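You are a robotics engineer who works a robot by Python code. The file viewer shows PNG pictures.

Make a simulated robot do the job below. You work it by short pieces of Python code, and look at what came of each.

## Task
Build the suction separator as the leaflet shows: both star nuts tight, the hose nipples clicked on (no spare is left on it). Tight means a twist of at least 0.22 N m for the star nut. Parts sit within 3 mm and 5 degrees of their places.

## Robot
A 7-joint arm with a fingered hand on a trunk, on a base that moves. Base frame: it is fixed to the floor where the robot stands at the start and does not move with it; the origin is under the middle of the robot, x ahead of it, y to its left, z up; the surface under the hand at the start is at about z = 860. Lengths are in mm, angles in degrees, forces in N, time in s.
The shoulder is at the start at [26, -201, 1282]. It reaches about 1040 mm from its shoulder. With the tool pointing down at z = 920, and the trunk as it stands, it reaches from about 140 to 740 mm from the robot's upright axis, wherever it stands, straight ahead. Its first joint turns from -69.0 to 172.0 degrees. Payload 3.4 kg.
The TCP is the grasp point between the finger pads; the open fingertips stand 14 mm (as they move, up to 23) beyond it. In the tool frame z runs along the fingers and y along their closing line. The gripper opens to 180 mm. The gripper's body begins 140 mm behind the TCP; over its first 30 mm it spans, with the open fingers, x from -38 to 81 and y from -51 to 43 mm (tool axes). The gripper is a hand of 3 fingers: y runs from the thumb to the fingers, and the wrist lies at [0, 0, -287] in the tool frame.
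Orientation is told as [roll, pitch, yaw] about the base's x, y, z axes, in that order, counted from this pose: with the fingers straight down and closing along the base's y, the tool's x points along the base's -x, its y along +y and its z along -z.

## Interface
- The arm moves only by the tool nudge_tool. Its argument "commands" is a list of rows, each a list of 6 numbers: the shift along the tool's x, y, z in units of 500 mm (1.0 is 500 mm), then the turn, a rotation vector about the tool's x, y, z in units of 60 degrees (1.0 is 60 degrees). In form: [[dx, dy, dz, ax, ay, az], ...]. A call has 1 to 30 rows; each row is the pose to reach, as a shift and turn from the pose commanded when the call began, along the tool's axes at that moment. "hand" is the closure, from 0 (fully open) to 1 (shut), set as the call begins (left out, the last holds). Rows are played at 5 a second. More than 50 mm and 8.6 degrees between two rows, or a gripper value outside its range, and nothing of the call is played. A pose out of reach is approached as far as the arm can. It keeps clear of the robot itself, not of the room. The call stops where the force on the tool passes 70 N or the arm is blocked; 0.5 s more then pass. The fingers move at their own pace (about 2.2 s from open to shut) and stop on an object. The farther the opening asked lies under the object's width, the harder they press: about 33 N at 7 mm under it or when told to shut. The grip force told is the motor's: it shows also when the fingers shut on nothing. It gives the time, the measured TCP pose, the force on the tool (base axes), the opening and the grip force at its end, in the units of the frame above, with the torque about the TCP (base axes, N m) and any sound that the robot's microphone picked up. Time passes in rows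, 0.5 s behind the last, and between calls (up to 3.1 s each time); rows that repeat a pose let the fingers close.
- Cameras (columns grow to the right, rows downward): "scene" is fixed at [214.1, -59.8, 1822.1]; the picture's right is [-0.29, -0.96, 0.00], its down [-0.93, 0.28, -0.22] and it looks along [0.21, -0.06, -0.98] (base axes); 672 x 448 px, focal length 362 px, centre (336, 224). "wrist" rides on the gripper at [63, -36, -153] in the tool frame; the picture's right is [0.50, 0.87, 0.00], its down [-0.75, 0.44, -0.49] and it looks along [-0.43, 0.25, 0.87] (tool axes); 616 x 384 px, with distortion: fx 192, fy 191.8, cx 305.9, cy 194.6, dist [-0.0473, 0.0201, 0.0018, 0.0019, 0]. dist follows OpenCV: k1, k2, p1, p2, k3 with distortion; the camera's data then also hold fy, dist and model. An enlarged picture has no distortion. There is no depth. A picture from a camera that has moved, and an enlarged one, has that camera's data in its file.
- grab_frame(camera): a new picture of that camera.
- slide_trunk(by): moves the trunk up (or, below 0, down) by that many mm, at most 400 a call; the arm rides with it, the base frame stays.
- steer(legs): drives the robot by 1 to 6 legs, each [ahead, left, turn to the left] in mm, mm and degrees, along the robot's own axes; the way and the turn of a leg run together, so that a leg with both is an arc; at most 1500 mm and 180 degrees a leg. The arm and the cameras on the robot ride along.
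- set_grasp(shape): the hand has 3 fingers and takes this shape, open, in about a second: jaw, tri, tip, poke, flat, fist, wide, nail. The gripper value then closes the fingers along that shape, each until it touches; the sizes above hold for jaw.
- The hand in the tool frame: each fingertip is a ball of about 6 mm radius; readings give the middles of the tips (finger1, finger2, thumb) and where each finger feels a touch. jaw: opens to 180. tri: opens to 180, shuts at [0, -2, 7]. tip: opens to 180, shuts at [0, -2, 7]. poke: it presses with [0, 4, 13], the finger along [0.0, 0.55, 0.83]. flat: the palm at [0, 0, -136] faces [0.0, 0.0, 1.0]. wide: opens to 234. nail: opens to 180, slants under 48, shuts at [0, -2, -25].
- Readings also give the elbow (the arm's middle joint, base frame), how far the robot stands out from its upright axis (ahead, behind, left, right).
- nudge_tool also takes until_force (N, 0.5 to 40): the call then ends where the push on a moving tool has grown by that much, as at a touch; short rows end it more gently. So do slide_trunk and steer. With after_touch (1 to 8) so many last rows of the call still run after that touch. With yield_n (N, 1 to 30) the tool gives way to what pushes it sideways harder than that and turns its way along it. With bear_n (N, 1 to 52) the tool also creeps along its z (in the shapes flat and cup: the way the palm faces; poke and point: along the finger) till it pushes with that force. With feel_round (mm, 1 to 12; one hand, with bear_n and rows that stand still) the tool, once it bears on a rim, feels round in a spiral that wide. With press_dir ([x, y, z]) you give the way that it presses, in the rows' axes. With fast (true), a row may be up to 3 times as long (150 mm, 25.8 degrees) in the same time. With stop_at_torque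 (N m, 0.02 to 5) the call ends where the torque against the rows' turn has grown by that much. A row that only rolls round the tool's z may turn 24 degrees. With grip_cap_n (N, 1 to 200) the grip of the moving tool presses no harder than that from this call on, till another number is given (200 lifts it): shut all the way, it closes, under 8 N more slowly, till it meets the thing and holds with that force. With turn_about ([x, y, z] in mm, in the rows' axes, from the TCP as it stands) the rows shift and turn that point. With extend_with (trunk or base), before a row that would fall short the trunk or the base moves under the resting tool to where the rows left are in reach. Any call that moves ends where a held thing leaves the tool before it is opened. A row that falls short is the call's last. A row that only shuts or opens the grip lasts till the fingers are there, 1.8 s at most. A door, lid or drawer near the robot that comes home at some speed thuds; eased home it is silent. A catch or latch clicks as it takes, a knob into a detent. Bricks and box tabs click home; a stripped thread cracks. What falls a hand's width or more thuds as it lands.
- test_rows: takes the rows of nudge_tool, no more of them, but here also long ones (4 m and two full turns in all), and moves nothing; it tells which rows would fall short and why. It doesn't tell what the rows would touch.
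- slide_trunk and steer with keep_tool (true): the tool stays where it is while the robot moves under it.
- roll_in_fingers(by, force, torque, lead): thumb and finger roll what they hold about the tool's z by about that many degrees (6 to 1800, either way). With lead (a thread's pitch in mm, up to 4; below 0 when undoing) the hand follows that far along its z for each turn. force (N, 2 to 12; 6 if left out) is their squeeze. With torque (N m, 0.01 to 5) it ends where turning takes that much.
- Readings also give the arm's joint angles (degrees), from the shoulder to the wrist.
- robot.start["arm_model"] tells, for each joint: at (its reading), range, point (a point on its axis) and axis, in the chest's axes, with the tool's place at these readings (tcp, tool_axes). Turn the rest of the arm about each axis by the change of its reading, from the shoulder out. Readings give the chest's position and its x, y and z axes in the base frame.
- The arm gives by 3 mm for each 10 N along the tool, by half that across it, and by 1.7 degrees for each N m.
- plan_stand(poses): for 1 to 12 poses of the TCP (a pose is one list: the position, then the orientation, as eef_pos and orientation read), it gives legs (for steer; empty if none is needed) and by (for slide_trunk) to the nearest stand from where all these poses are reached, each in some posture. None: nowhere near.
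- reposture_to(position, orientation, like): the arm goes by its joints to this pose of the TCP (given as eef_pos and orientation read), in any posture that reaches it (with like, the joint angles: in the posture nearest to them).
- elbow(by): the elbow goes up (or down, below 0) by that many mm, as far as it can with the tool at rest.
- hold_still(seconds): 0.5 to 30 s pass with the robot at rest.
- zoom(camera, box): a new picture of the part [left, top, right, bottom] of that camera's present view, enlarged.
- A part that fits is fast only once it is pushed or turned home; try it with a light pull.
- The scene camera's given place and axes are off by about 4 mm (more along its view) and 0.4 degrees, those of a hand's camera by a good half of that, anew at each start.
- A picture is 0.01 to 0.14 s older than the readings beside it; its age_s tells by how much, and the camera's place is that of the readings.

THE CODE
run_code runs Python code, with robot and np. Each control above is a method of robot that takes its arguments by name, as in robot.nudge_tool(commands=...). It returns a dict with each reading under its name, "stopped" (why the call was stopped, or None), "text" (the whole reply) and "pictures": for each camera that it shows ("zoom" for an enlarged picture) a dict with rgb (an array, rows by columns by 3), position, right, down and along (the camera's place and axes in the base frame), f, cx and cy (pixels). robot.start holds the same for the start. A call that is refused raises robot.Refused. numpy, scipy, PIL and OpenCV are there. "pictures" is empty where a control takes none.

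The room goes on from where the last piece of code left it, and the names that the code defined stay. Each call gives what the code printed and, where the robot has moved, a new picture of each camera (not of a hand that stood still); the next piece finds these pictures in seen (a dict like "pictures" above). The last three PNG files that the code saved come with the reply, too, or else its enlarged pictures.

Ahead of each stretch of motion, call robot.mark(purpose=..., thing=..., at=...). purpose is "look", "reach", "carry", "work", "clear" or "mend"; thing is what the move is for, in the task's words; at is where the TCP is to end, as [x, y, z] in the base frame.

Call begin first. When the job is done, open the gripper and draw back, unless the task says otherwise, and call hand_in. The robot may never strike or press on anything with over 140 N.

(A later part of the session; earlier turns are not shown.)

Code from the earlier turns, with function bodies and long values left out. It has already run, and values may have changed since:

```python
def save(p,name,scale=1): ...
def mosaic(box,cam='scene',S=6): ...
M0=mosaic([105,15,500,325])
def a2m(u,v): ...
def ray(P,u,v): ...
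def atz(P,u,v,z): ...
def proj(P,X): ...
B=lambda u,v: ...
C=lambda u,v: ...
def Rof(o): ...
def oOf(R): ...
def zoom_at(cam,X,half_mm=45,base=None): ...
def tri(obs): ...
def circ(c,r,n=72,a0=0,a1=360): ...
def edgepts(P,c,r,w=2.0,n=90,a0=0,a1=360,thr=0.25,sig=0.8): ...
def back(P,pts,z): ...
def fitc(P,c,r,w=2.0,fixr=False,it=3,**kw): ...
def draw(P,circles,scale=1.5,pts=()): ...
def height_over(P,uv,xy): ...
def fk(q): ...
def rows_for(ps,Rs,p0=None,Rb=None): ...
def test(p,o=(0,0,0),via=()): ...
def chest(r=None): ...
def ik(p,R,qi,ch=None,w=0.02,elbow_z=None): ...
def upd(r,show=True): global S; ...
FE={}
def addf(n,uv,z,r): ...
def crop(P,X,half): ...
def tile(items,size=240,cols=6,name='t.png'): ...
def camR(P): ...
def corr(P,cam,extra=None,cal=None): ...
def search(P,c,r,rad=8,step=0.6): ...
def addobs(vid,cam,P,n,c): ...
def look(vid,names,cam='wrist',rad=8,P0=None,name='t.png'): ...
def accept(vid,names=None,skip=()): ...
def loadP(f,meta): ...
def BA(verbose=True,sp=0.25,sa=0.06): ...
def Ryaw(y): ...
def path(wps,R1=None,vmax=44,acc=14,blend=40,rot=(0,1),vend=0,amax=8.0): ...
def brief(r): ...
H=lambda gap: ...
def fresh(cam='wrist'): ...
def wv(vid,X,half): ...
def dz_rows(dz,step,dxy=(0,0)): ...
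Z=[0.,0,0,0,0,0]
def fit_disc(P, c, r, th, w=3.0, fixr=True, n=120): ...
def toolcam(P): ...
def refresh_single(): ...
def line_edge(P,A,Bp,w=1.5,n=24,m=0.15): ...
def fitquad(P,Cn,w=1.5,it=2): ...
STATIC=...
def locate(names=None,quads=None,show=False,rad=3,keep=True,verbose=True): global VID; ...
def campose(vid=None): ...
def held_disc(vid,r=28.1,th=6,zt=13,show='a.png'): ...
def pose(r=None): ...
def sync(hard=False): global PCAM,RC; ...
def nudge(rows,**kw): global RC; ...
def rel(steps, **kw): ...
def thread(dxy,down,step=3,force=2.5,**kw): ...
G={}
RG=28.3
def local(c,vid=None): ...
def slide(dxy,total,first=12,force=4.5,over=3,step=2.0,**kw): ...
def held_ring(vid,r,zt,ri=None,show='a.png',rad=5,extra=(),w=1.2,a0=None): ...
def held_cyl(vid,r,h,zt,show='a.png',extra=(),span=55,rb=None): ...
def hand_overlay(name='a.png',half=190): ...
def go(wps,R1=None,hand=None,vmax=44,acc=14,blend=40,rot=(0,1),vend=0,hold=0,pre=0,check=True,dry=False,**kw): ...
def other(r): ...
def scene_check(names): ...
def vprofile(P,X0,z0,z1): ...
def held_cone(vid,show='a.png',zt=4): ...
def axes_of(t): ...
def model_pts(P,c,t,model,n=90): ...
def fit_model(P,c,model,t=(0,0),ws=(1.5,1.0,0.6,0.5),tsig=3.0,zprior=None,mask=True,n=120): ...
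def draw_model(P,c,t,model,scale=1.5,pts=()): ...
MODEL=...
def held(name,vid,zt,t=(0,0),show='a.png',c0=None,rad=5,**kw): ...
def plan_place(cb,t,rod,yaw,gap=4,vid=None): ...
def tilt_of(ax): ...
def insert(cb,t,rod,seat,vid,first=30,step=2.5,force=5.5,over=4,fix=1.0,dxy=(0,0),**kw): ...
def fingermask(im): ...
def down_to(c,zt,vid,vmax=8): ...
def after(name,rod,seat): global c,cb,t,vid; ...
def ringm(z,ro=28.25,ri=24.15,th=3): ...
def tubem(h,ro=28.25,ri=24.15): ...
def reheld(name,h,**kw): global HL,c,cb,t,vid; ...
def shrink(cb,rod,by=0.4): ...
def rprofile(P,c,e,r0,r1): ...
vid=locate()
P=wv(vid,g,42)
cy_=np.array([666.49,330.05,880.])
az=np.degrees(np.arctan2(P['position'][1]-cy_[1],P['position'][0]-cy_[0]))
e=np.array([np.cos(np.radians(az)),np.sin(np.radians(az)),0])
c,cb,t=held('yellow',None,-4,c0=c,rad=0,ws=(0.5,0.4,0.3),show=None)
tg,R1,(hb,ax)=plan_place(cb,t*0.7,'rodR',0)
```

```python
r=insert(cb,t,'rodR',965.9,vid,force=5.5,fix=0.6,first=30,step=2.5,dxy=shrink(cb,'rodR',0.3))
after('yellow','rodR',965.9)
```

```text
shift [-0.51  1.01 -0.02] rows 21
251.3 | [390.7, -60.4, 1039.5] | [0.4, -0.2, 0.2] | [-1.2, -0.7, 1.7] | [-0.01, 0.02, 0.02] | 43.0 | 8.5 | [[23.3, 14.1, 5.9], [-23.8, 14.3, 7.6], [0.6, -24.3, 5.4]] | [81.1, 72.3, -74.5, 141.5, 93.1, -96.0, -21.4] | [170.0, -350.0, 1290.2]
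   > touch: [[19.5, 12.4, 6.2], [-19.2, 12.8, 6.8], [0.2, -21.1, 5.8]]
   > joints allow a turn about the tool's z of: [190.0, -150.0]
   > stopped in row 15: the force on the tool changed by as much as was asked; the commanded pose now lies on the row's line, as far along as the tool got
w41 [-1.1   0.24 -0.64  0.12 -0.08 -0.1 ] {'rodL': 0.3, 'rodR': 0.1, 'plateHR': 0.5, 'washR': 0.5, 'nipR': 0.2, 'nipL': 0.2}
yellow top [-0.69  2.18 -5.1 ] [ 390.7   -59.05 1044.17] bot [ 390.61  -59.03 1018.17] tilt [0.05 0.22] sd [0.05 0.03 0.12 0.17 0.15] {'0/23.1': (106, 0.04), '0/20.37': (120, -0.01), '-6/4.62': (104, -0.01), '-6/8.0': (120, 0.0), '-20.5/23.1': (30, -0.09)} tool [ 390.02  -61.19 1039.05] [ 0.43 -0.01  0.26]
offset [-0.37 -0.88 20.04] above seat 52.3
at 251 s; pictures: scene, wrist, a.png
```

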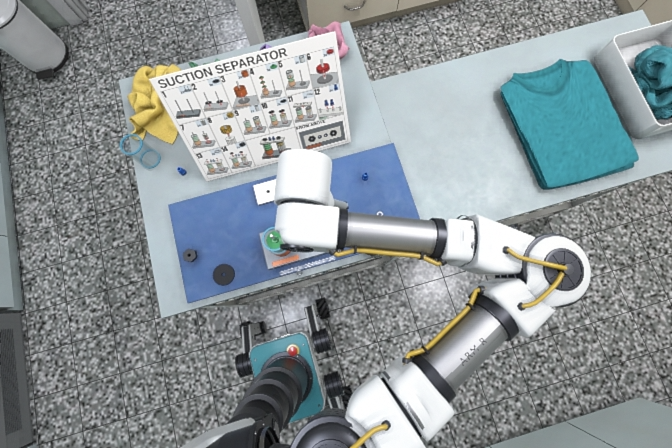

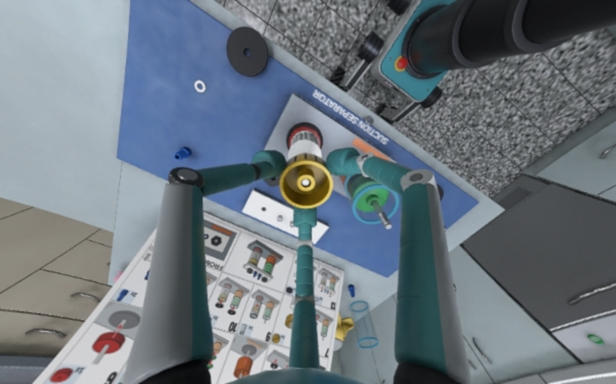

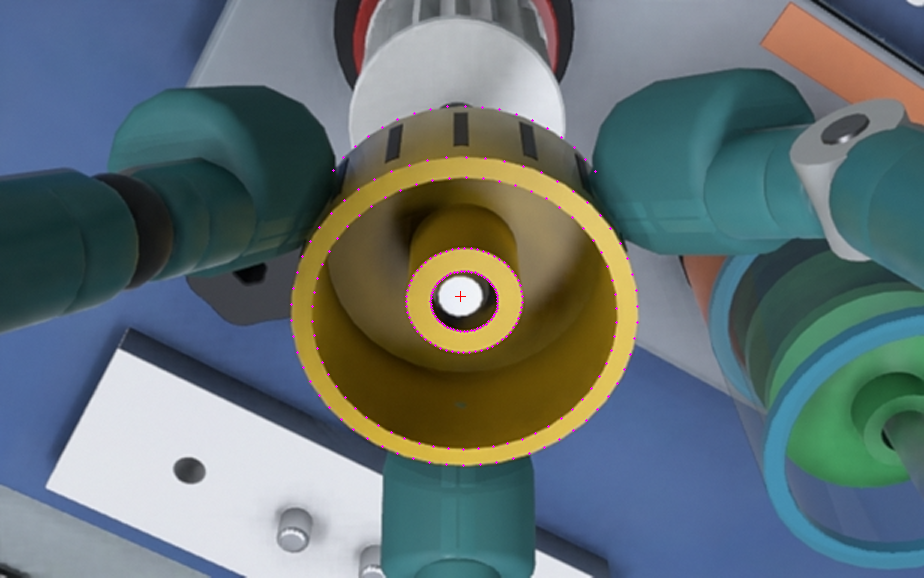

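```python
HL=local(c,vid)
r=insert(cb,t,'rodR',965.9,vid,force=5.5,fix=0,first=6,step=2,dxy=shrink(cb,'rodR',0.1))
after('yellow','rodR',965.9)
```

```text
shift [-0.33 -0.79  0.  ] rows 12
255.5 | [389.7, -60.9, 986.8] | [0.4, -0.2, 0.2] | [-0.3, -0.3, -0.8] | [0.03, -0.03, -0.04] | 42.3 | 9.3 | [[21.6, 12.6, 5.8], [-22.1, 13.5, 6.0], [-0.2, -23.8, 5.7]] | [74.5, 72.5, -78.3, 141.3, 84.0, -91.2, -22.0] | [163.1, -349.3, 1270.5]
   > touch: [[20.0, 12.0, 6.2], [-20.2, 12.0, 6.4], [-0.3, -22.2, 6.3]]
   > joints allow a turn about the tool's z of: [190.0, -140.0]
   > stopped in row 12: the force on the tool changed by as much as was asked; the commanded pose now lies on the row's line, as far along as the tool got
w42 [-1.1   1.57  0.61  0.01 -0.06 -0.03] {'rodR': 0.3, 'plateHR': 0.5, 'washR': 0.3, 'nipR': 0.4, 'nipL': 0.5}
yellow top [-0.39  1.72 -6.3 ] [390.71 -60.09 991.94] bot [390.75 -60.18 965.94] tilt [-0.21 -0.09] sd [0.05 0.03 0.12 0.18 0.16] {'0/23.1': (110, 0.02), '0/20.37': (113, -0.02), '-6/4.62': (82, 0.05), '-6/8.0': (102, -0.01), '-20.5/23.1': (21, -0.05)} tool [390.33 -61.76 985.63] [0.44 0.   0.25]
offset [-0.52  0.27 72.27] above seat 0.0
at 256 s; pictures: scene, wrist, a.png
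```

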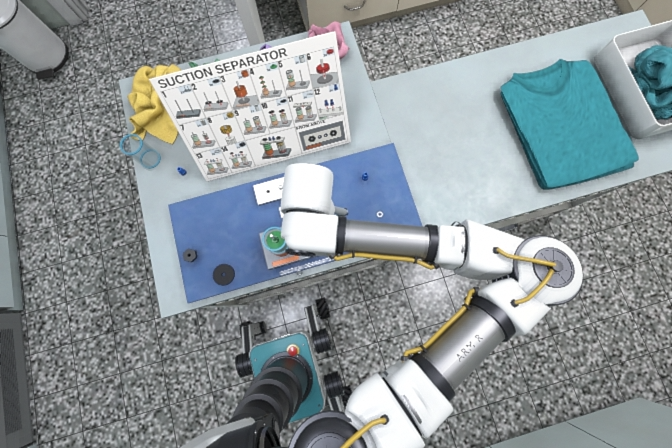

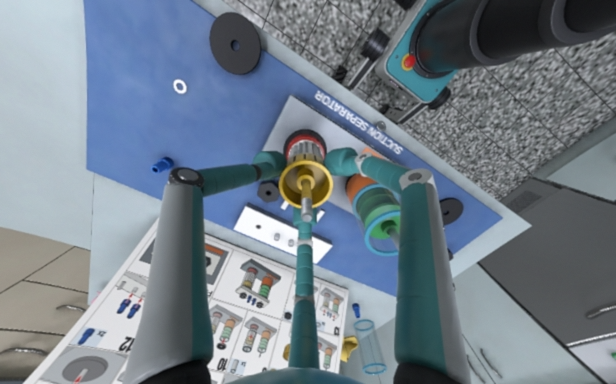

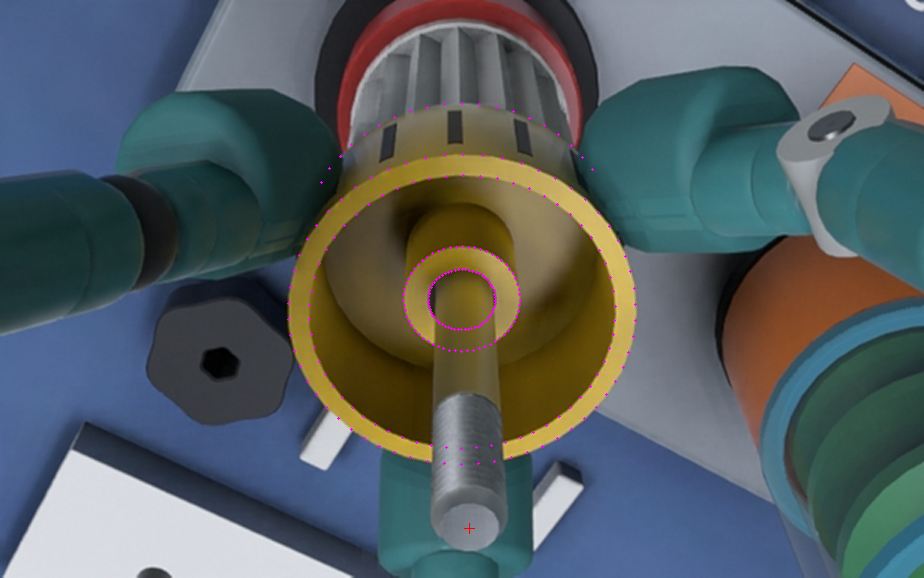

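```python
M0c=corr(M0,'scene')
ct=atz(M0c,*B(157,176),960);ct,t_,info,sd=fit_model(crop(M0c,ct,60),ct,[(0,28.25,'all'),(0,24.15,'near'),(-3,24.15,'far')],tsig=0.01,zprior=(960,0.01),mask=False);print(ct,info)
g=ct.copy();p0,_=pose()
robot.mark(purpose='clear',thing='yellow basket',at=[390,-60,1080])
r=go([[p0[0],p0[1],1082]],Ryaw(0),hand=H(76),vmax=40,acc=12,pre=1,rot=(0.5,1))
robot.mark(purpose='reach',thing='tall clear tube',at=[float(g[0]),float(g[1]),925])
r=other(robot.steer(legs=[[0,165,0]]))
go([[g[0]-110,g[1]-35,1070],[g[0],g[1],1025],[g[0],g[1],920]],Ryaw(0),vmax=42,acc=12,blend=[70,25],rot=(0.05,0.7),dry=True)
r=go([[g[0]-110,g[1]-35,1070],[g[0],g[1],1025],[g[0],g[1],988]],Ryaw(0),vmax=42,acc=12,blend=[70,25],rot=(0.05,0.7))
MODEL['tubeL']=dict(h=98.3,sr=28.25,half=60,m=tubem(98.3))
vid=locate();c,cb,t=held('tubeL',vid,0,c0=g,rad=4,ws=(1.2,0.8,0.6,0.5))
```

```text
[744.80724932 337.43562164 960.00051517] {'0/28.25': (78, 0.12), '0/24.15': (34, 0.13), '-3/24.15': (34, 0.07)}
258.6 | [390.1, -61.7, 1079.7] | [0.1, 0.0, 0.2] | [0.2, 0.1, 0.1] | [0.0, 0.0, 0.03] | 75.2 | 0.0 | [[37.7, 23.1, 7.8], [-37.5, 22.8, 7.6], [-0.3, -44.0, 7.0]] | [84.0, 71.2, -69.2, 140.6, 99.7, -100.9, -20.4] | [177.8, -345.7, 1300.2]
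   > joints allow a turn about the tool's z of: [190.0, -150.0]
260.7 | [389.7, 107.3, 1081.6] | [0.0, 0.0, 0.3] | [-0.7, 0.4, 0.1] | [0.01, -0.01, -0.02] | 75.2 | 0.1 | [[37.7, 23.1, 7.8], [-37.5, 22.8, 7.6], [-0.3, -44.0, 7.0]] | [84.1, 71.1, -69.2, 140.6, 99.7, -101.0, -20.4] | [178.6, -178.9, 1299.1]
   base [0.9, 375.9, -0.1] chest [6.8, 370.4, 1304.8] [-411.0, 132.0]
17 every row is in reach
fingertips at the last pose, as now bent (base frame): [[707.0, 360.0, 914.0], [783.0, 360.0, 915.0], [745.0, 294.0, 915.0]]
265.1 | [744.0, 338.7, 989.6] | [0.1, 0.0, 0.2] | [0.1, 0.9, -0.3] | [0.01, -0.02, -0.01] | 75.2 | 0.0 | [[37.7, 23.1, 7.8], [-37.5, 22.8, 7.6], [-0.3, -44.0, 7.0]] | [84.8, 4.4, -80.8, 47.1, 79.5, -92.1, -48.3] | [408.2, 175.9, 1270.9]
   > joints allow a turn about the tool's z of: [220.0, -120.0]
w43 [ 0.11  0.03  0.04 -0.    0.01  0.01] {'nipL': 0.0}
tubeL top [-1.41 -1.11 27.93] [744.78 337.62 961.1 ] bot [744.73 337.61 862.8 ] tilt [-0.    0.03] sd [0.05 0.04 0.12 0.04 0.04] {'0/28.25': (107, -0.04), '0/24.15': (20, 0.17), '-3/24.15': (38, -0.01), '-95.3/24.15': (36, 0.02), '-98.3/24.15': (21, 0.06), '-95.3/28.25': (25, -0.01)} tool [743.35 338.66 989.03] [ 0.14 -0.06  0.16]
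at 265 s; pictures: scene, wrist, a.png
```

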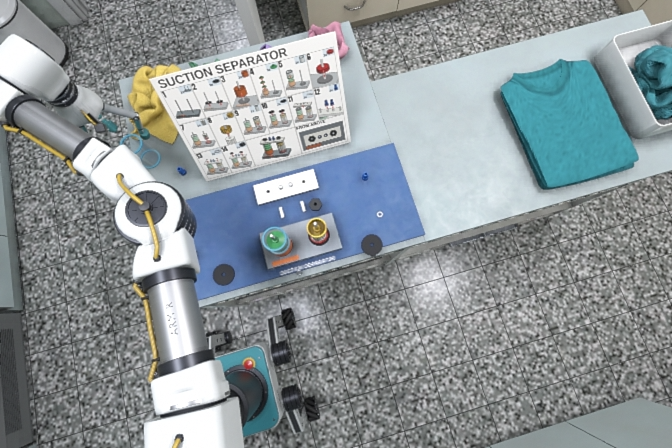

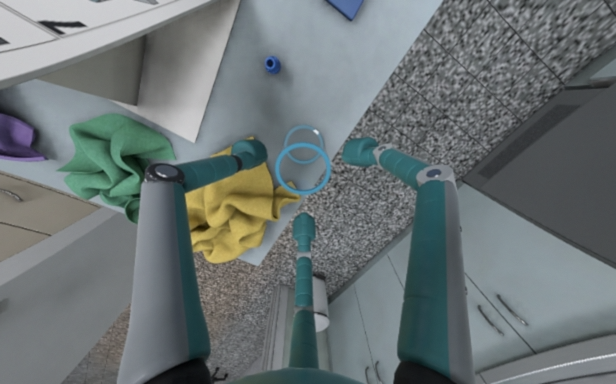

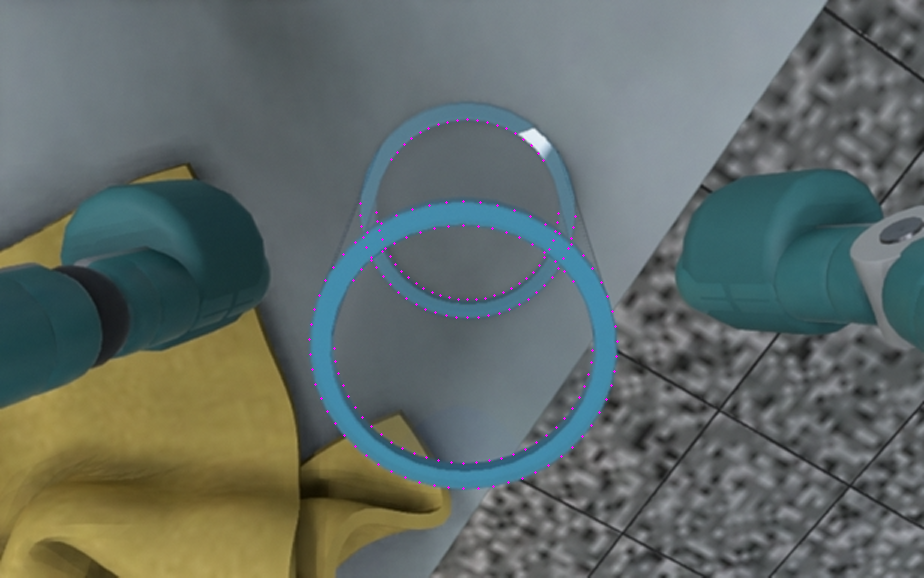

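```python
r=down_to(c,-33,vid,vmax=18)
r=nudge([Z],hand=H(42),grip_cap_n=8)
robot.mark(purpose='carry',thing='tall clear tube',at=[390,-60,965])
r=rel([[0,0,z] for z in (4,12,24)])
c,cb,t=held('tubeL',None,-33,rad=4,ws=(1.5,1.0,0.6,0.5))
```

```text
267.2 | [747.7, 338.1, 927.9] | [0.1, 0.0, 0.2] | [0.0, -0.3, -0.2] | [0.02, -0.01, 0.01] | 75.2 | 0.1 | [[37.7, 23.1, 7.8], [-37.5, 22.8, 7.6], [-0.3, -44.0, 7.0]] | [80.5, 1.9, -81.6, 41.2, 77.0, -87.3, -51.5] | [405.7, 193.7, 1240.1]
   > joints allow a turn about the tool's z of: [230.0, -120.0]
268.2 | [747.7, 338.3, 927.6] | [0.1, 0.0, 0.2] | [0.1, -0.1, 0.7] | [0.0, 0.0, 0.02] | 53.3 | 7.5 | [[27.5, 16.8, 6.2], [-27.1, 15.0, 6.8], [0.4, -32.5, 7.5]] | [80.4, 1.9, -81.6, 41.2, 77.0, -87.3, -51.5] | [405.7, 193.7, 1240.1]
   > mean force: [0.01, -0.21, -0.11]
   > touch: [[25.0, 15.2, 6.3], [-24.5, 13.3, 7.0], [0.6, -28.1, 7.0]]
   > joints allow a turn about the tool's z of: [230.0, -120.0]
269.3 | [745.9, 337.1, 952.7] | [0.1, 0.0, 0.2] | [0.2, -0.3, 0.1] | [-0.02, 0.02, 0.02] | 53.6 | 7.6 | [[29.6, 15.8, 6.7], [-27.1, 15.0, 6.8], [0.4, -32.5, 7.5]] | [82.7, 3.3, -82.8, 43.9, 79.4, -88.6, -50.0] | [407.4, 183.6, 1254.2]
   > touch: [[25.3, 14.7, 7.0], [-22.7, 12.8, 7.2], [0.6, -27.5, 7.0]]
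   > joints allow a turn about the tool's z of: [230.0, -120.0]
tubeL top [ 1.480e+00  1.000e-02 -3.339e+01] [743.36 337.72 985.65] bot [744.23 337.68 887.36] tilt [-0.02 -0.51] sd [0.05 0.04 0.1  0.04 0.04] {'0/28.25': (97, -0.02), '0/24.15': (28, 0.15), '-3/24.15': (38, -0.04), '-95.3/24.15': (10, 0.09), '-98.3/24.15': (25, 0.08), '-95.3/28.25': (54, -0.02)} tool [744.85 337.77 952.27] [0.11 0.   0.08]
at 269 s; pictures: scene, wrist, a.png
```

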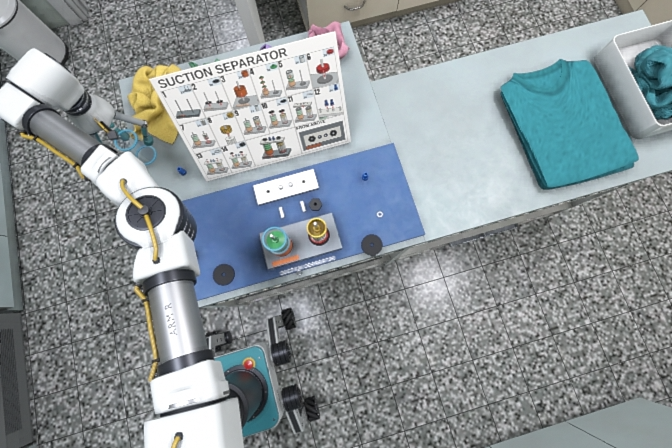

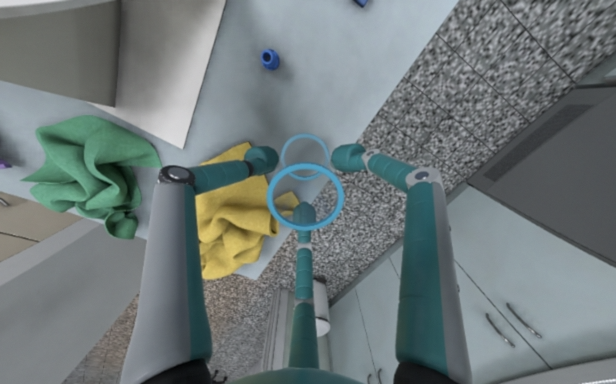

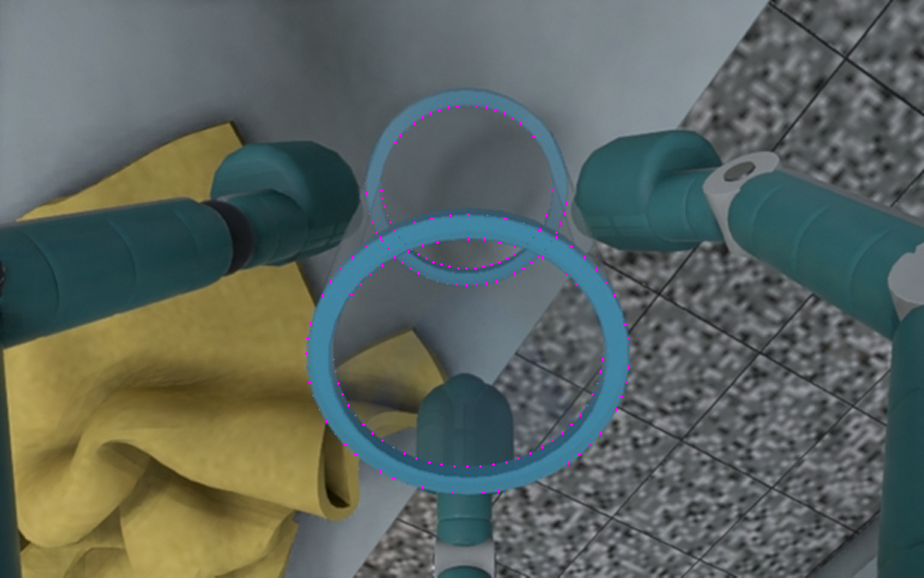

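```python
tg,R1,(hb,ax)=plan_place(cb,t,[390.23,-59.91,993.8],0,gap=5)
r=go([[715,325,1080],[445,135,1135]],R1,vmax=40,acc=10,blend=[80],rot=(0.2,0.85))
r=other(robot.steer(legs=[[-35,-160,0]]))
go([[tg[0],tg[1],1128],tg-[0,0,100]],R1,vmax=30,acc=9,blend=[20],dry=True)
r=go([[tg[0],tg[1],1128],tg],R1,vmax=26,acc=8,blend=[18])
reheld('tubeL',98.3,rad=3,ws=(1.5,1.0,0.6,0.5));print(FE['rodR'][0]-cb)
```

```text
273.3 | [444.9, 134.9, 1135.3] | [0.1, 0.4, 0.1] | [0.7, -0.4, -1.1] | [-0.02, 0.04, 0.03] | 53.6 | 8.3 | [[28.4, 15.8, 6.8], [-27.1, 15.0, 6.8], [0.4, -32.5, 7.5]] | [93.5, 61.0, -71.6, 129.1, 104.7, -105.4, -19.9] | [236.0, -143.5, 1323.9]
   > touch: [[24.8, 13.9, 6.7], [-24.2, 12.4, 6.9], [1.9, -27.8, 6.6]]
   > joints allow a turn about the tool's z of: [190.0, -150.0]
275.7 | [410.9, -26.2, 1135.7] | [0.1, 0.4, 0.1] | [0.0, -0.5, -0.7] | [0.02, 0.03, -0.03] | 53.7 | 8.0 | [[28.4, 15.8, 6.8], [-27.5, 15.1, 7.7], [0.4, -32.5, 7.5]] | [93.5, 60.8, -71.6, 128.9, 104.7, -105.4, -19.9] | [205.1, -309.0, 1326.4]
   > touch: [[24.9, 14.2, 6.8], [-24.1, 13.1, 6.9], [1.0, -27.6, 5.8]]
   base [-36.6, 214.1, -0.3] chest [-27.4, 208.2, 1304.4] [-410.0, 132.0]
10 every row is in reach
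fingertips at the last pose, as now bent (base frame): [[363.0, -44.0, 957.0], [419.0, -45.0, 957.0], [392.0, -92.0, 957.0]]
277.6 | [390.2, -59.5, 1063.5] | [0.1, 0.4, 0.2] | [-0.1, 0.8, -0.3] | [-0.02, 0.01, 0.02] | 53.7 | 8.0 | [[28.4, 15.8, 6.8], [-27.5, 15.1, 7.7], [0.4, -32.5, 7.5]] | [85.0, 68.6, -74.3, 134.5, 96.1, -99.2, -24.1] | [157.8, -332.6, 1298.8]
   > touch: [[25.5, 14.6, 6.4], [-24.1, 12.8, 6.6], [1.0, -27.5, 7.0]]
   > joints allow a turn about the tool's z of: [190.0, -140.0]
w44 [ 0.01 -0.16 -1.25 -0.01  0.05  0.1 ] {'rodL': 0.5, 'rodR': 0.4, 'washR': 0.3, 'nipR': 0.2, 'nipL': 0.3}
tubeL top [ 5.900e-01 -3.000e-02 -3.328e+01] [ 390.34  -59.24 1097.24] bot [389.74 -59.4  998.94] tilt [-0.09  0.35] sd [0.05 0.04 0.1  0.04 0.04] {'0/28.25': (85, -0.01), '0/24.15': (25, 0.13), '-3/24.15': (44, -0.02), '-95.3/24.15': (10, 0.03), '-98.3/24.15': (20, 0.0), '-95.3/28.25': (59, -0.02)} tool [ 390.68  -59.18 1063.96] [0.05 0.44 0.15]
[ 0.48828218 -0.50880859 39.26539079]
at 278 s; pictures: scene, wrist, a.png
```

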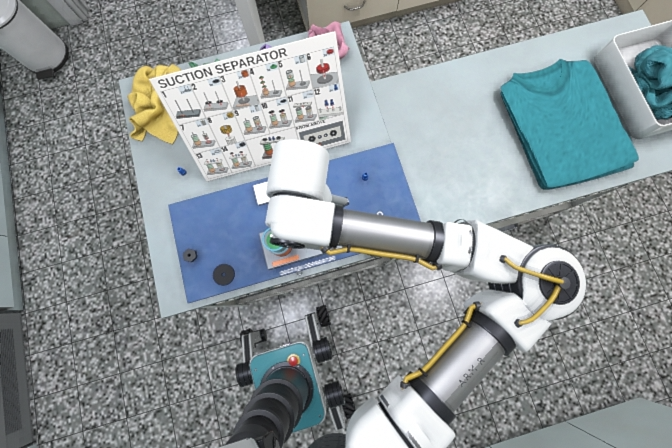

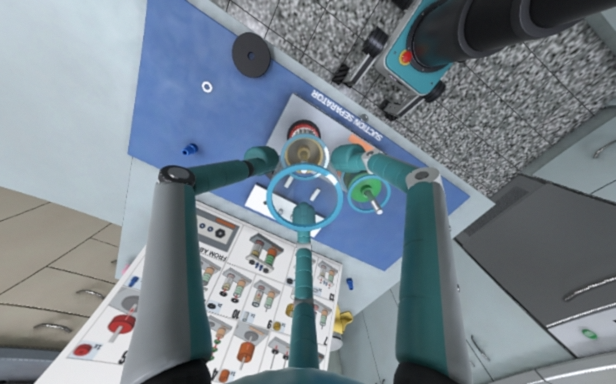

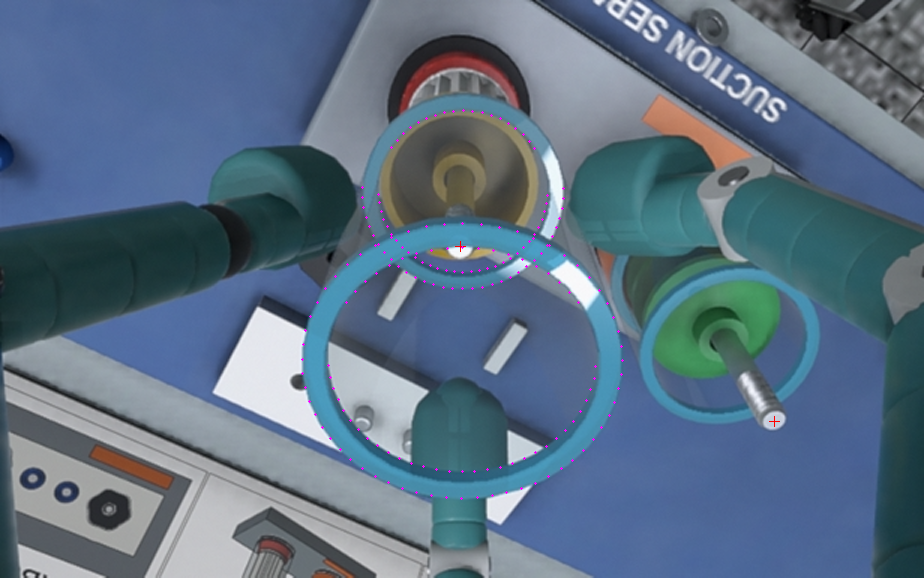

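```python
r=insert(cb,t,'rodR',899.8,vid,force=5,fix=0.8,first=15,step=2.5,dxy=(0.0,0.0))
after('tubeL','rodR',899.8)
```

```text
shift [ 0.17 -0.59  0.  ] rows 18
283.9 | [390.0, -61.3, 965.3] | [0.1, 0.3, 0.2] | [-0.8, 0.7, -0.1] | [-0.01, -0.01, 0.01] | 54.4 | 7.9 | [[29.1, 16.2, 6.2], [-27.2, 14.3, 6.9], [0.4, -32.5, 7.5]] | [74.9, 69.1, -81.9, 134.3, 81.5, -89.4, -25.4] | [151.0, -335.1, 1265.6]
   > touch: [[25.6, 14.2, 5.7], [-23.8, 13.1, 6.8], [1.3, -27.9, 6.3]]
   > joints allow a turn about the tool's z of: [200.0, -140.0]
   > stopped in row 18: the force on the tool changed by as much as was asked; the commanded pose now lies on the row's line, as far along as the tool got
w45 [-0.48 -0.35  1.29  0.02  0.    0.04] {'rodR': 0.3, 'plateHR': 0.4, 'washR': 0.2, 'nipR': 0.4, 'nipL': 0.6}
tubeL top [  0.77  -0.08 -33.82] [390.24 -60.73 998.33] bot [389.42 -60.14 900.04] tilt [0.35 0.47] sd [0.05 0.04 0.1  0.05 0.05] {'0/28.25': (103, 0.01), '0/24.15': (31, 0.06), '-3/24.15': (51, -0.07), '-95.3/24.15': (6, -0.0), '-98.3/24.15': (13, 0.11), '-95.3/28.25': (26, -0.1)} tool [390.77 -60.62 964.52] [0.06 0.39 0.16]
offset [  0.81   0.23 138.17] above seat 0.2
at 284 s; pictures: scene, wrist, a.png
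```

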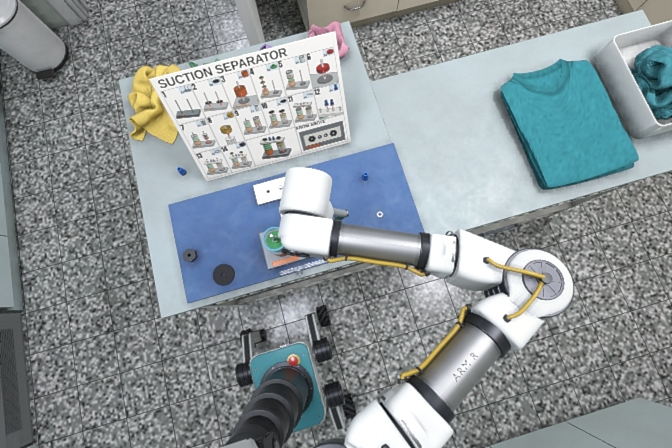

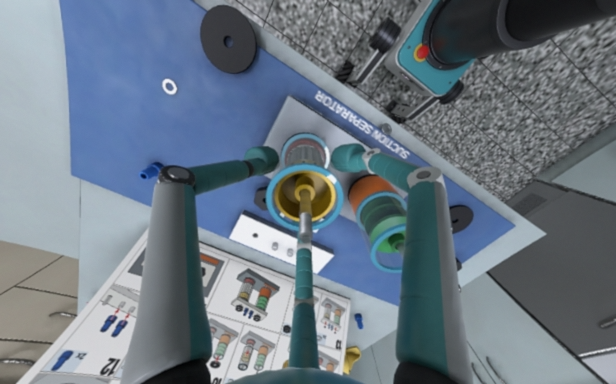

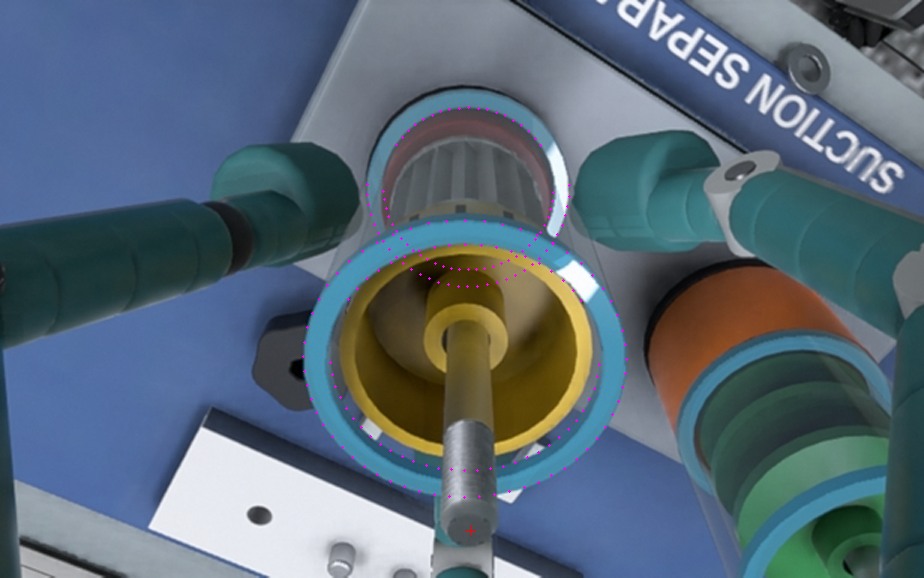

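```python
g=G['gaskF'];p0,_=pose()
robot.mark(purpose='clear',thing='tall clear tube',at=[390,-60,1075])
r=go([[p0[0],p0[1],1098],[g[0]+6,g[1]+8,1040],[g[0],g[1],902]],Ryaw(0),hand=H(69),vmax=36,acc=12,blend=[36,60],rot=(0.3,0.9),pre=1)
robot.mark(purpose='reach',thing='third black gasket disc',at=[float(g[0]),float(g[1]),884])
vid=locate();c=held_disc(vid,r=RG,zt=28)
```

```text
288.2 | [330.3, -188.9, 899.1] | [0.2, 0.0, 0.1] | [0.3, -0.3, 0.5] | [0.02, 0.0, 0.01] | 68.8 | 0.1 | [[34.8, 20.8, 6.6], [-35.4, 20.8, 7.2], [0.6, -41.4, 8.3]] | [62.8, 88.5, -83.9, 134.3, 73.8, -75.2, -42.3] | [29.0, -372.7, 1290.8]
   > joints allow a turn about the tool's z of: [210.0, -130.0]
w46 [-0.41  0.13  0.91  0.1  -0.05 -0.03] {'plateHL': 0.3, 'washR': 0.3, 'nipR': 0.3}
held [ 3.19 -0.77 28.14] world [ 326.4  -189.06  870.45] q 0.57 tool [ 329.62 -188.35  898.59] [0.14 0.07 0.14]
at 288 s; pictures: scene, wrist, a.png
```

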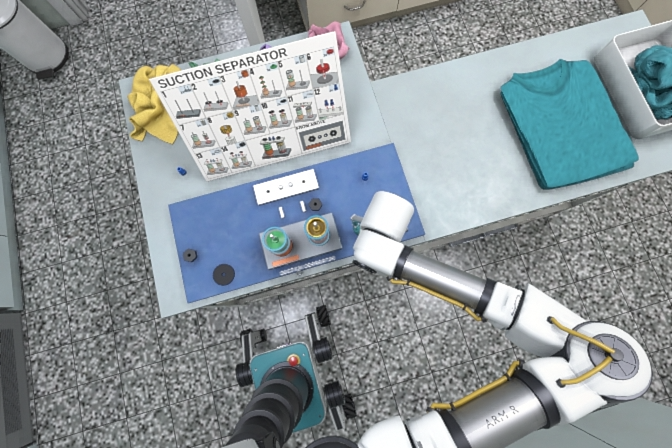

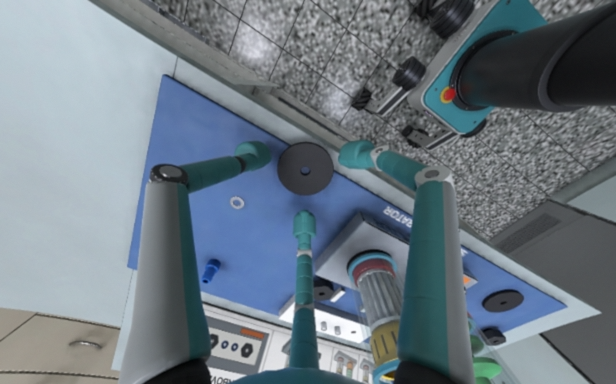

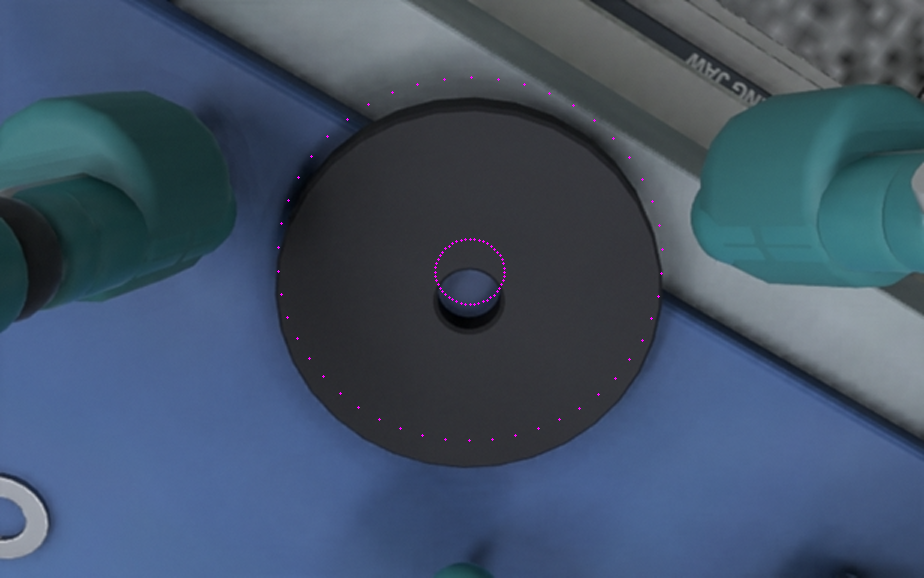

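```python
MODEL['gask']=dict(h=6,sr=28.3,half=42,m=[(-0.5,28.3,'far'),(-5.5,28.3,'near'),(-0.2,4.85,'near'),(-5.5,4.6,'far')])
c,cb,t=held('gask',vid,0,c0=g,rad=0,ws=(1.5,0.8,0.5,0.4),tsig=0.3)
```

```text
gask top [ 0.33  0.72 24.45] [ 329.26 -187.57  874.14] bot [ 329.26 -187.58  868.14] tilt [-0.13  0.06] sd [0.07 0.05 0.19 0.22 0.22] {'-0.5/28.3': (63, -0.04), '-5.5/28.3': (35, 0.06), '-0.2/4.85': (44, -0.01), '-5.5/4.6': (53, 0.09)} tool [ 329.62 -188.35  898.59] [0.14 0.07 0.14]
at 288 s; pictures: a.png
```

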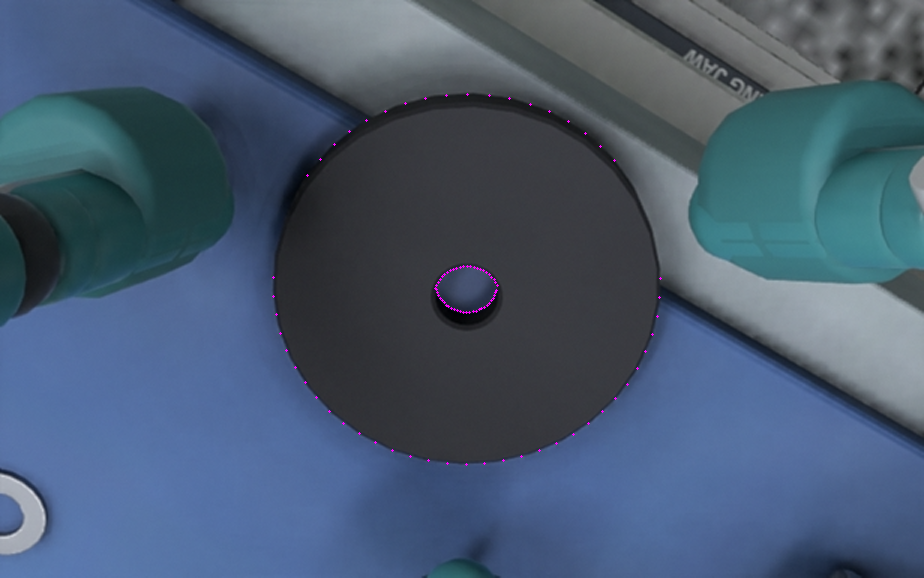

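```python
def pick_gasket(c,vid,at,name):
    r=down_to(c,10.4,vid,vmax=6)
    c2,_,_=held('gask',None,10.4,rad=0,ws=(2,1,0.5,0.4),tsig=0.3,show=None)
    z=local(c2)[2]
    if z>11.9: rel([[0,0,-(z-11)]]*2)
    r=nudge([Z]*2,hand=H(40),grip_cap_n=12)
    robot.mark(purpose='carry',thing=name,at=at)
    r=rel([[0,0,z] for z in (3,6,9,13,18,24)])
    return held('gask',None,12.5,rad=0,ws=(2.5,1.5,0.8,0.5,0.4),tsig=1.0)
c,cb,t=pick_gasket(c,vid,[390,-60,1017],'third black gasket disc')
```

```text
289.4 | [330.2, -186.4, 886.7] | [0.2, 0.0, 0.1] | [0.1, 0.8, 0.0] | [-0.01, 0.02, -0.01] | 68.8 | 0.1 | [[34.8, 20.8, 6.6], [-35.4, 20.8, 7.2], [0.6, -41.4, 8.3]] | [61.5, 87.7, -84.8, 133.5, 72.1, -73.7, -41.9] | [30.7, -370.6, 1283.1]
   > joints allow a turn about the tool's z of: [210.0, -130.0]
gask top [ 0.83  0.06 11.49] [ 328.2  -186.63  873.21] bot [ 328.19 -186.63  867.21] tilt [-0.09  0.08] sd [0.06 0.05 0.18 0.22 0.21] {'-0.5/28.3': (63, -0.03), '-5.5/28.3': (35, 0.04), '-0.2/4.85': (42, -0.01), '-5.5/4.6': (53, 0.07)} tool [ 329.05 -186.7   884.69] [0.1  0.07 0.12]
290.8 | [329.3, -187.5, 886.3] | [0.2, 0.0, 0.1] | [-0.6, 0.7, 2.5] | [0.04, 0.04, -0.01] | 45.3 | 11.0 | [[25.5, 15.0, 6.8], [-22.3, 12.6, 5.3], [-0.4, -26.1, 6.1]] | [61.6, 87.7, -84.7, 133.5, 72.2, -73.8, -41.9] | [30.7, -370.6, 1283.1]
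   > mean force: [-0.38, 0.2, 1.28]
   > touch: [[25.6, 12.3, 12.6], [-25.3, 10.4, 13.1], [0.4, -27.8, 13.4]]
   > joints allow a turn about the tool's z of: [210.0, -130.0]
292.6 | [330.9, -187.0, 910.6] | [0.2, 0.0, 0.1] | [0.1, 0.7, -0.2] | [-0.02, -0.02, 0.01] | 45.4 | 11.5 | [[23.9, 15.5, 6.3], [-24.8, 13.4, 5.8], [-0.5, -26.5, 6.5]] | [63.2, 89.0, -82.4, 134.9, 75.1, -76.4, -42.5] | [25.1, -368.1, 1290.5]
   > touch: [[25.6, 12.0, 14.3], [-25.6, 9.6, 13.5], [1.4, -28.2, 13.0]]
   > joints allow a turn about the tool's z of: [210.0, -120.0]
gask top [ 0.12  0.69 12.4 ] [ 329.54 -187.86  896.3 ] bot [ 329.58 -187.88  890.3 ] tilt [-0.26 -0.37] sd [0.08 0.06 0.23 0.31 0.34] {'-0.5/28.3': (50, -0.0), '-5.5/28.3': (31, 0.0), '-0.2/4.85': (46, 0.01), '-5.5/4.6': (27, 0.07)} tool [ 329.66 -188.58  908.69] [0.18 0.02 0.12]
at 293 s; pictures: scene, wrist, a.png
```

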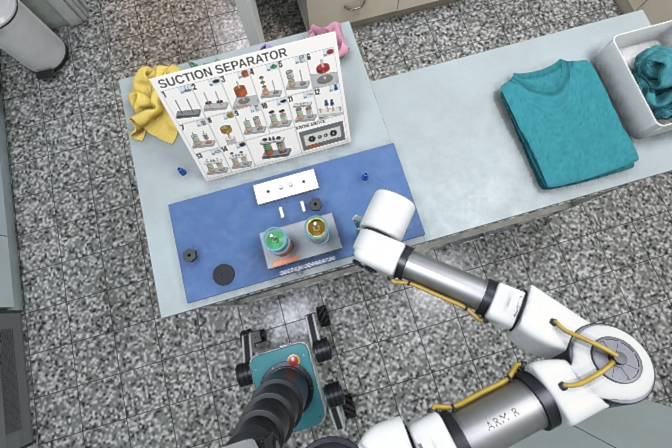

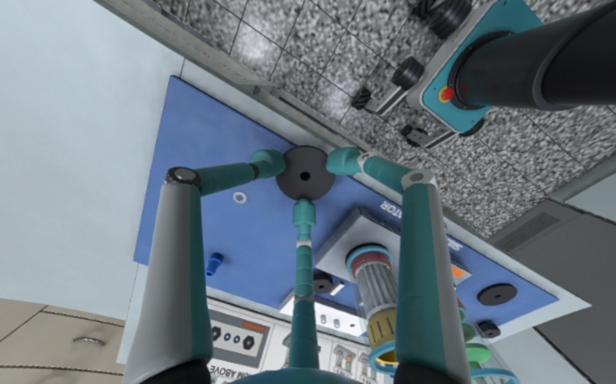

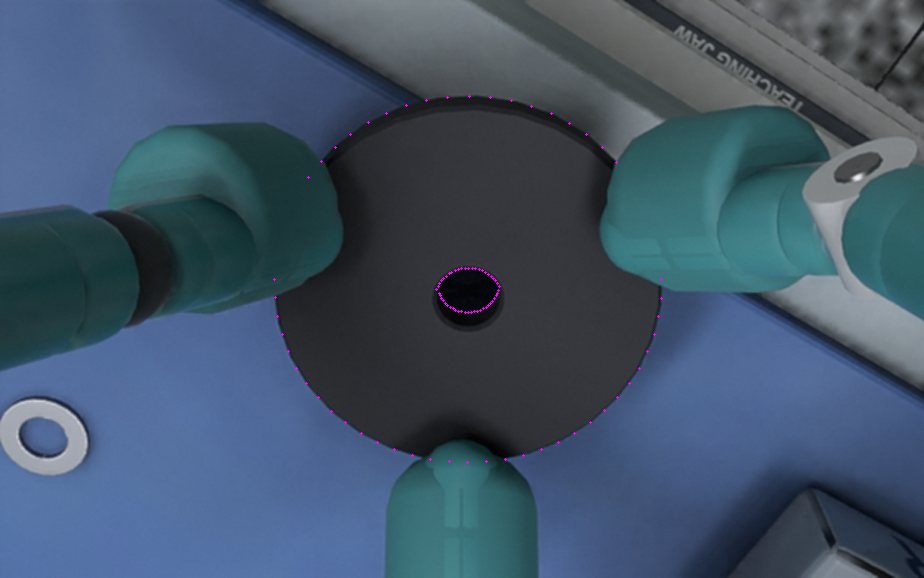

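```python
tg,R1,(hb,ax)=plan_place(cb,(0,0),'rodR',0)
r=go([[342,-182,1075],tg+[0,0,28],tg],R1,vmax=32,acc=8,blend=[55,18],rot=(0.2,0.85))
reheld('gask',6,rad=0,ws=(1.2,0.8,0.5,0.4),tsig=1.0);print(FE['rodR'][0]-cb)
```

```text
295.7 | [391.3, -60.5, 1060.0] | [0.2, 0.0, 0.1] | [1.3, 0.0, -0.3] | [0.02, 0.0, 0.0] | 45.4 | 12.4 | [[23.9, 15.5, 6.3], [-24.8, 13.4, 5.8], [-0.5, -26.5, 6.5]] | [83.8, 69.0, -74.1, 134.8, 94.9, -98.5, -24.3] | [153.8, -334.4, 1293.5]
   > touch: [[25.8, 11.7, 14.8], [-26.7, 9.7, 13.1], [0.6, -28.6, 12.3]]
   > joints allow a turn about the tool's z of: [190.0, -140.0]
w47 [-0.83 -0.16 -0.54  0.06 -0.04 -0.08] {'rodL': 0.2, 'plateHR': 0.0, 'washR': 0.5, 'nipR': 0.2, 'nipL': 0.4}
gask top [-0.13  0.62 12.62] [ 391.5   -59.56 1047.54] bot [ 391.59  -59.55 1041.54] tilt [ 0.04 -0.87] sd [0.08 0.06 0.23 0.35 0.35] {'-0.5/28.3': (45, -0.07), '-5.5/28.3': (29, 0.05), '-0.2/4.85': (48, 0.0), '-5.5/4.6': (52, 0.1)} tool [ 391.39  -60.21 1060.16] [0.15 0.12 0.09]
[-1.35369968 -0.3584965  -3.33366735]
at 296 s; pictures: scene, wrist, a.png
```

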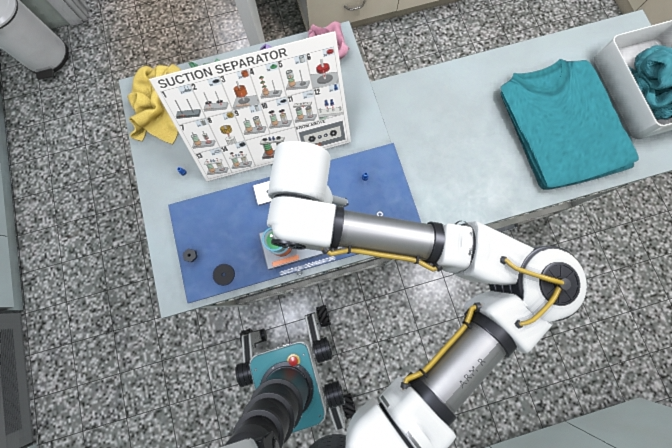

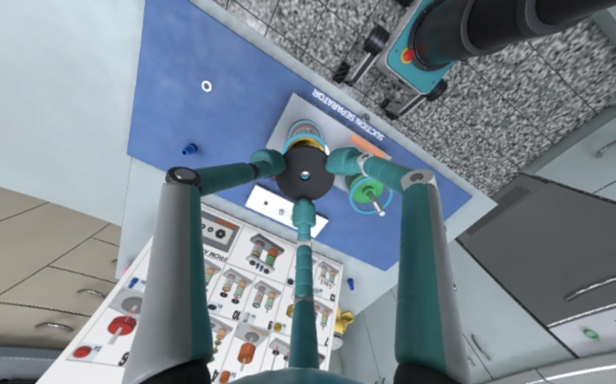

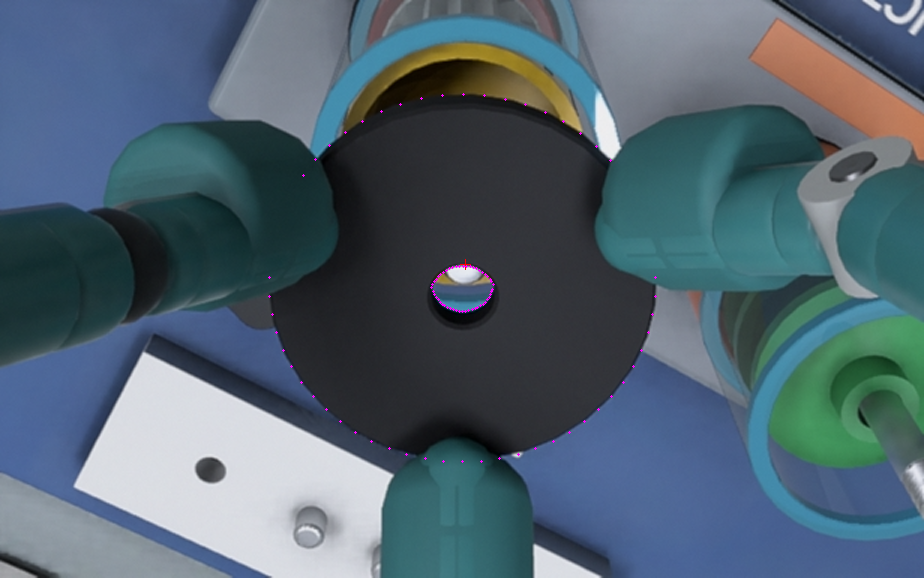

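```python
r=insert(cb,t,'rodR',998.0,vid,force=5,fix=0,first=30,step=2.5,dxy=shrink(cb,'rodR',0.3))
after('gask','rodR',998.0)
```

```text
shift [-1.06 -0.28  0.  ] rows 19
300.5 | [389.9, -59.5, 1017.4] | [0.3, 0.1, 0.1] | [0.2, 0.3, 0.6] | [0.02, 0.04, -0.01] | 45.4 | 11.6 | [[23.9, 15.5, 6.3], [-24.8, 13.4, 5.8], [-0.5, -26.5, 6.5]] | [78.8, 69.4, -76.6, 135.4, 88.6, -94.5, -24.8] | [150.6, -335.5, 1279.0]
   > touch: [[25.0, 12.4, 13.8], [-26.1, 10.5, 12.8], [1.2, -28.1, 13.2]]
   > joints allow a turn about the tool's z of: [190.0, -140.0]
   > stopped in row 19: the force on the tool changed by as much as was asked; the commanded pose now lies on the row's line, as far along as the tool got
w48 [-0.25 -0.04  0.14  0.06 -0.08 -0.02] {'rodL': 0.2, 'rodR': 0.3, 'plateHR': 0.1, 'washR': 0.3, 'nipR': 0.1, 'nipL': 0.1}
gask top [-0.48  0.63 13.85] [ 390.25  -59.07 1002.6 ] bot [390.48 -58.99 996.61] tilt [ 0.79 -2.28] sd [0.1  0.07 0.3  0.44 0.43] {'-0.5/28.3': (39, 0.05), '-5.5/28.3': (28, -0.07), '-0.2/4.85': (41, 0.07), '-5.5/4.6': (2, 0.29)} tool [ 389.81  -59.75 1016.46] [0.24 0.14 0.1 ]
offset [-0.25 -0.92 41.6 ] above seat -1.4
at 301 s; pictures: scene, wrist, a.png
```

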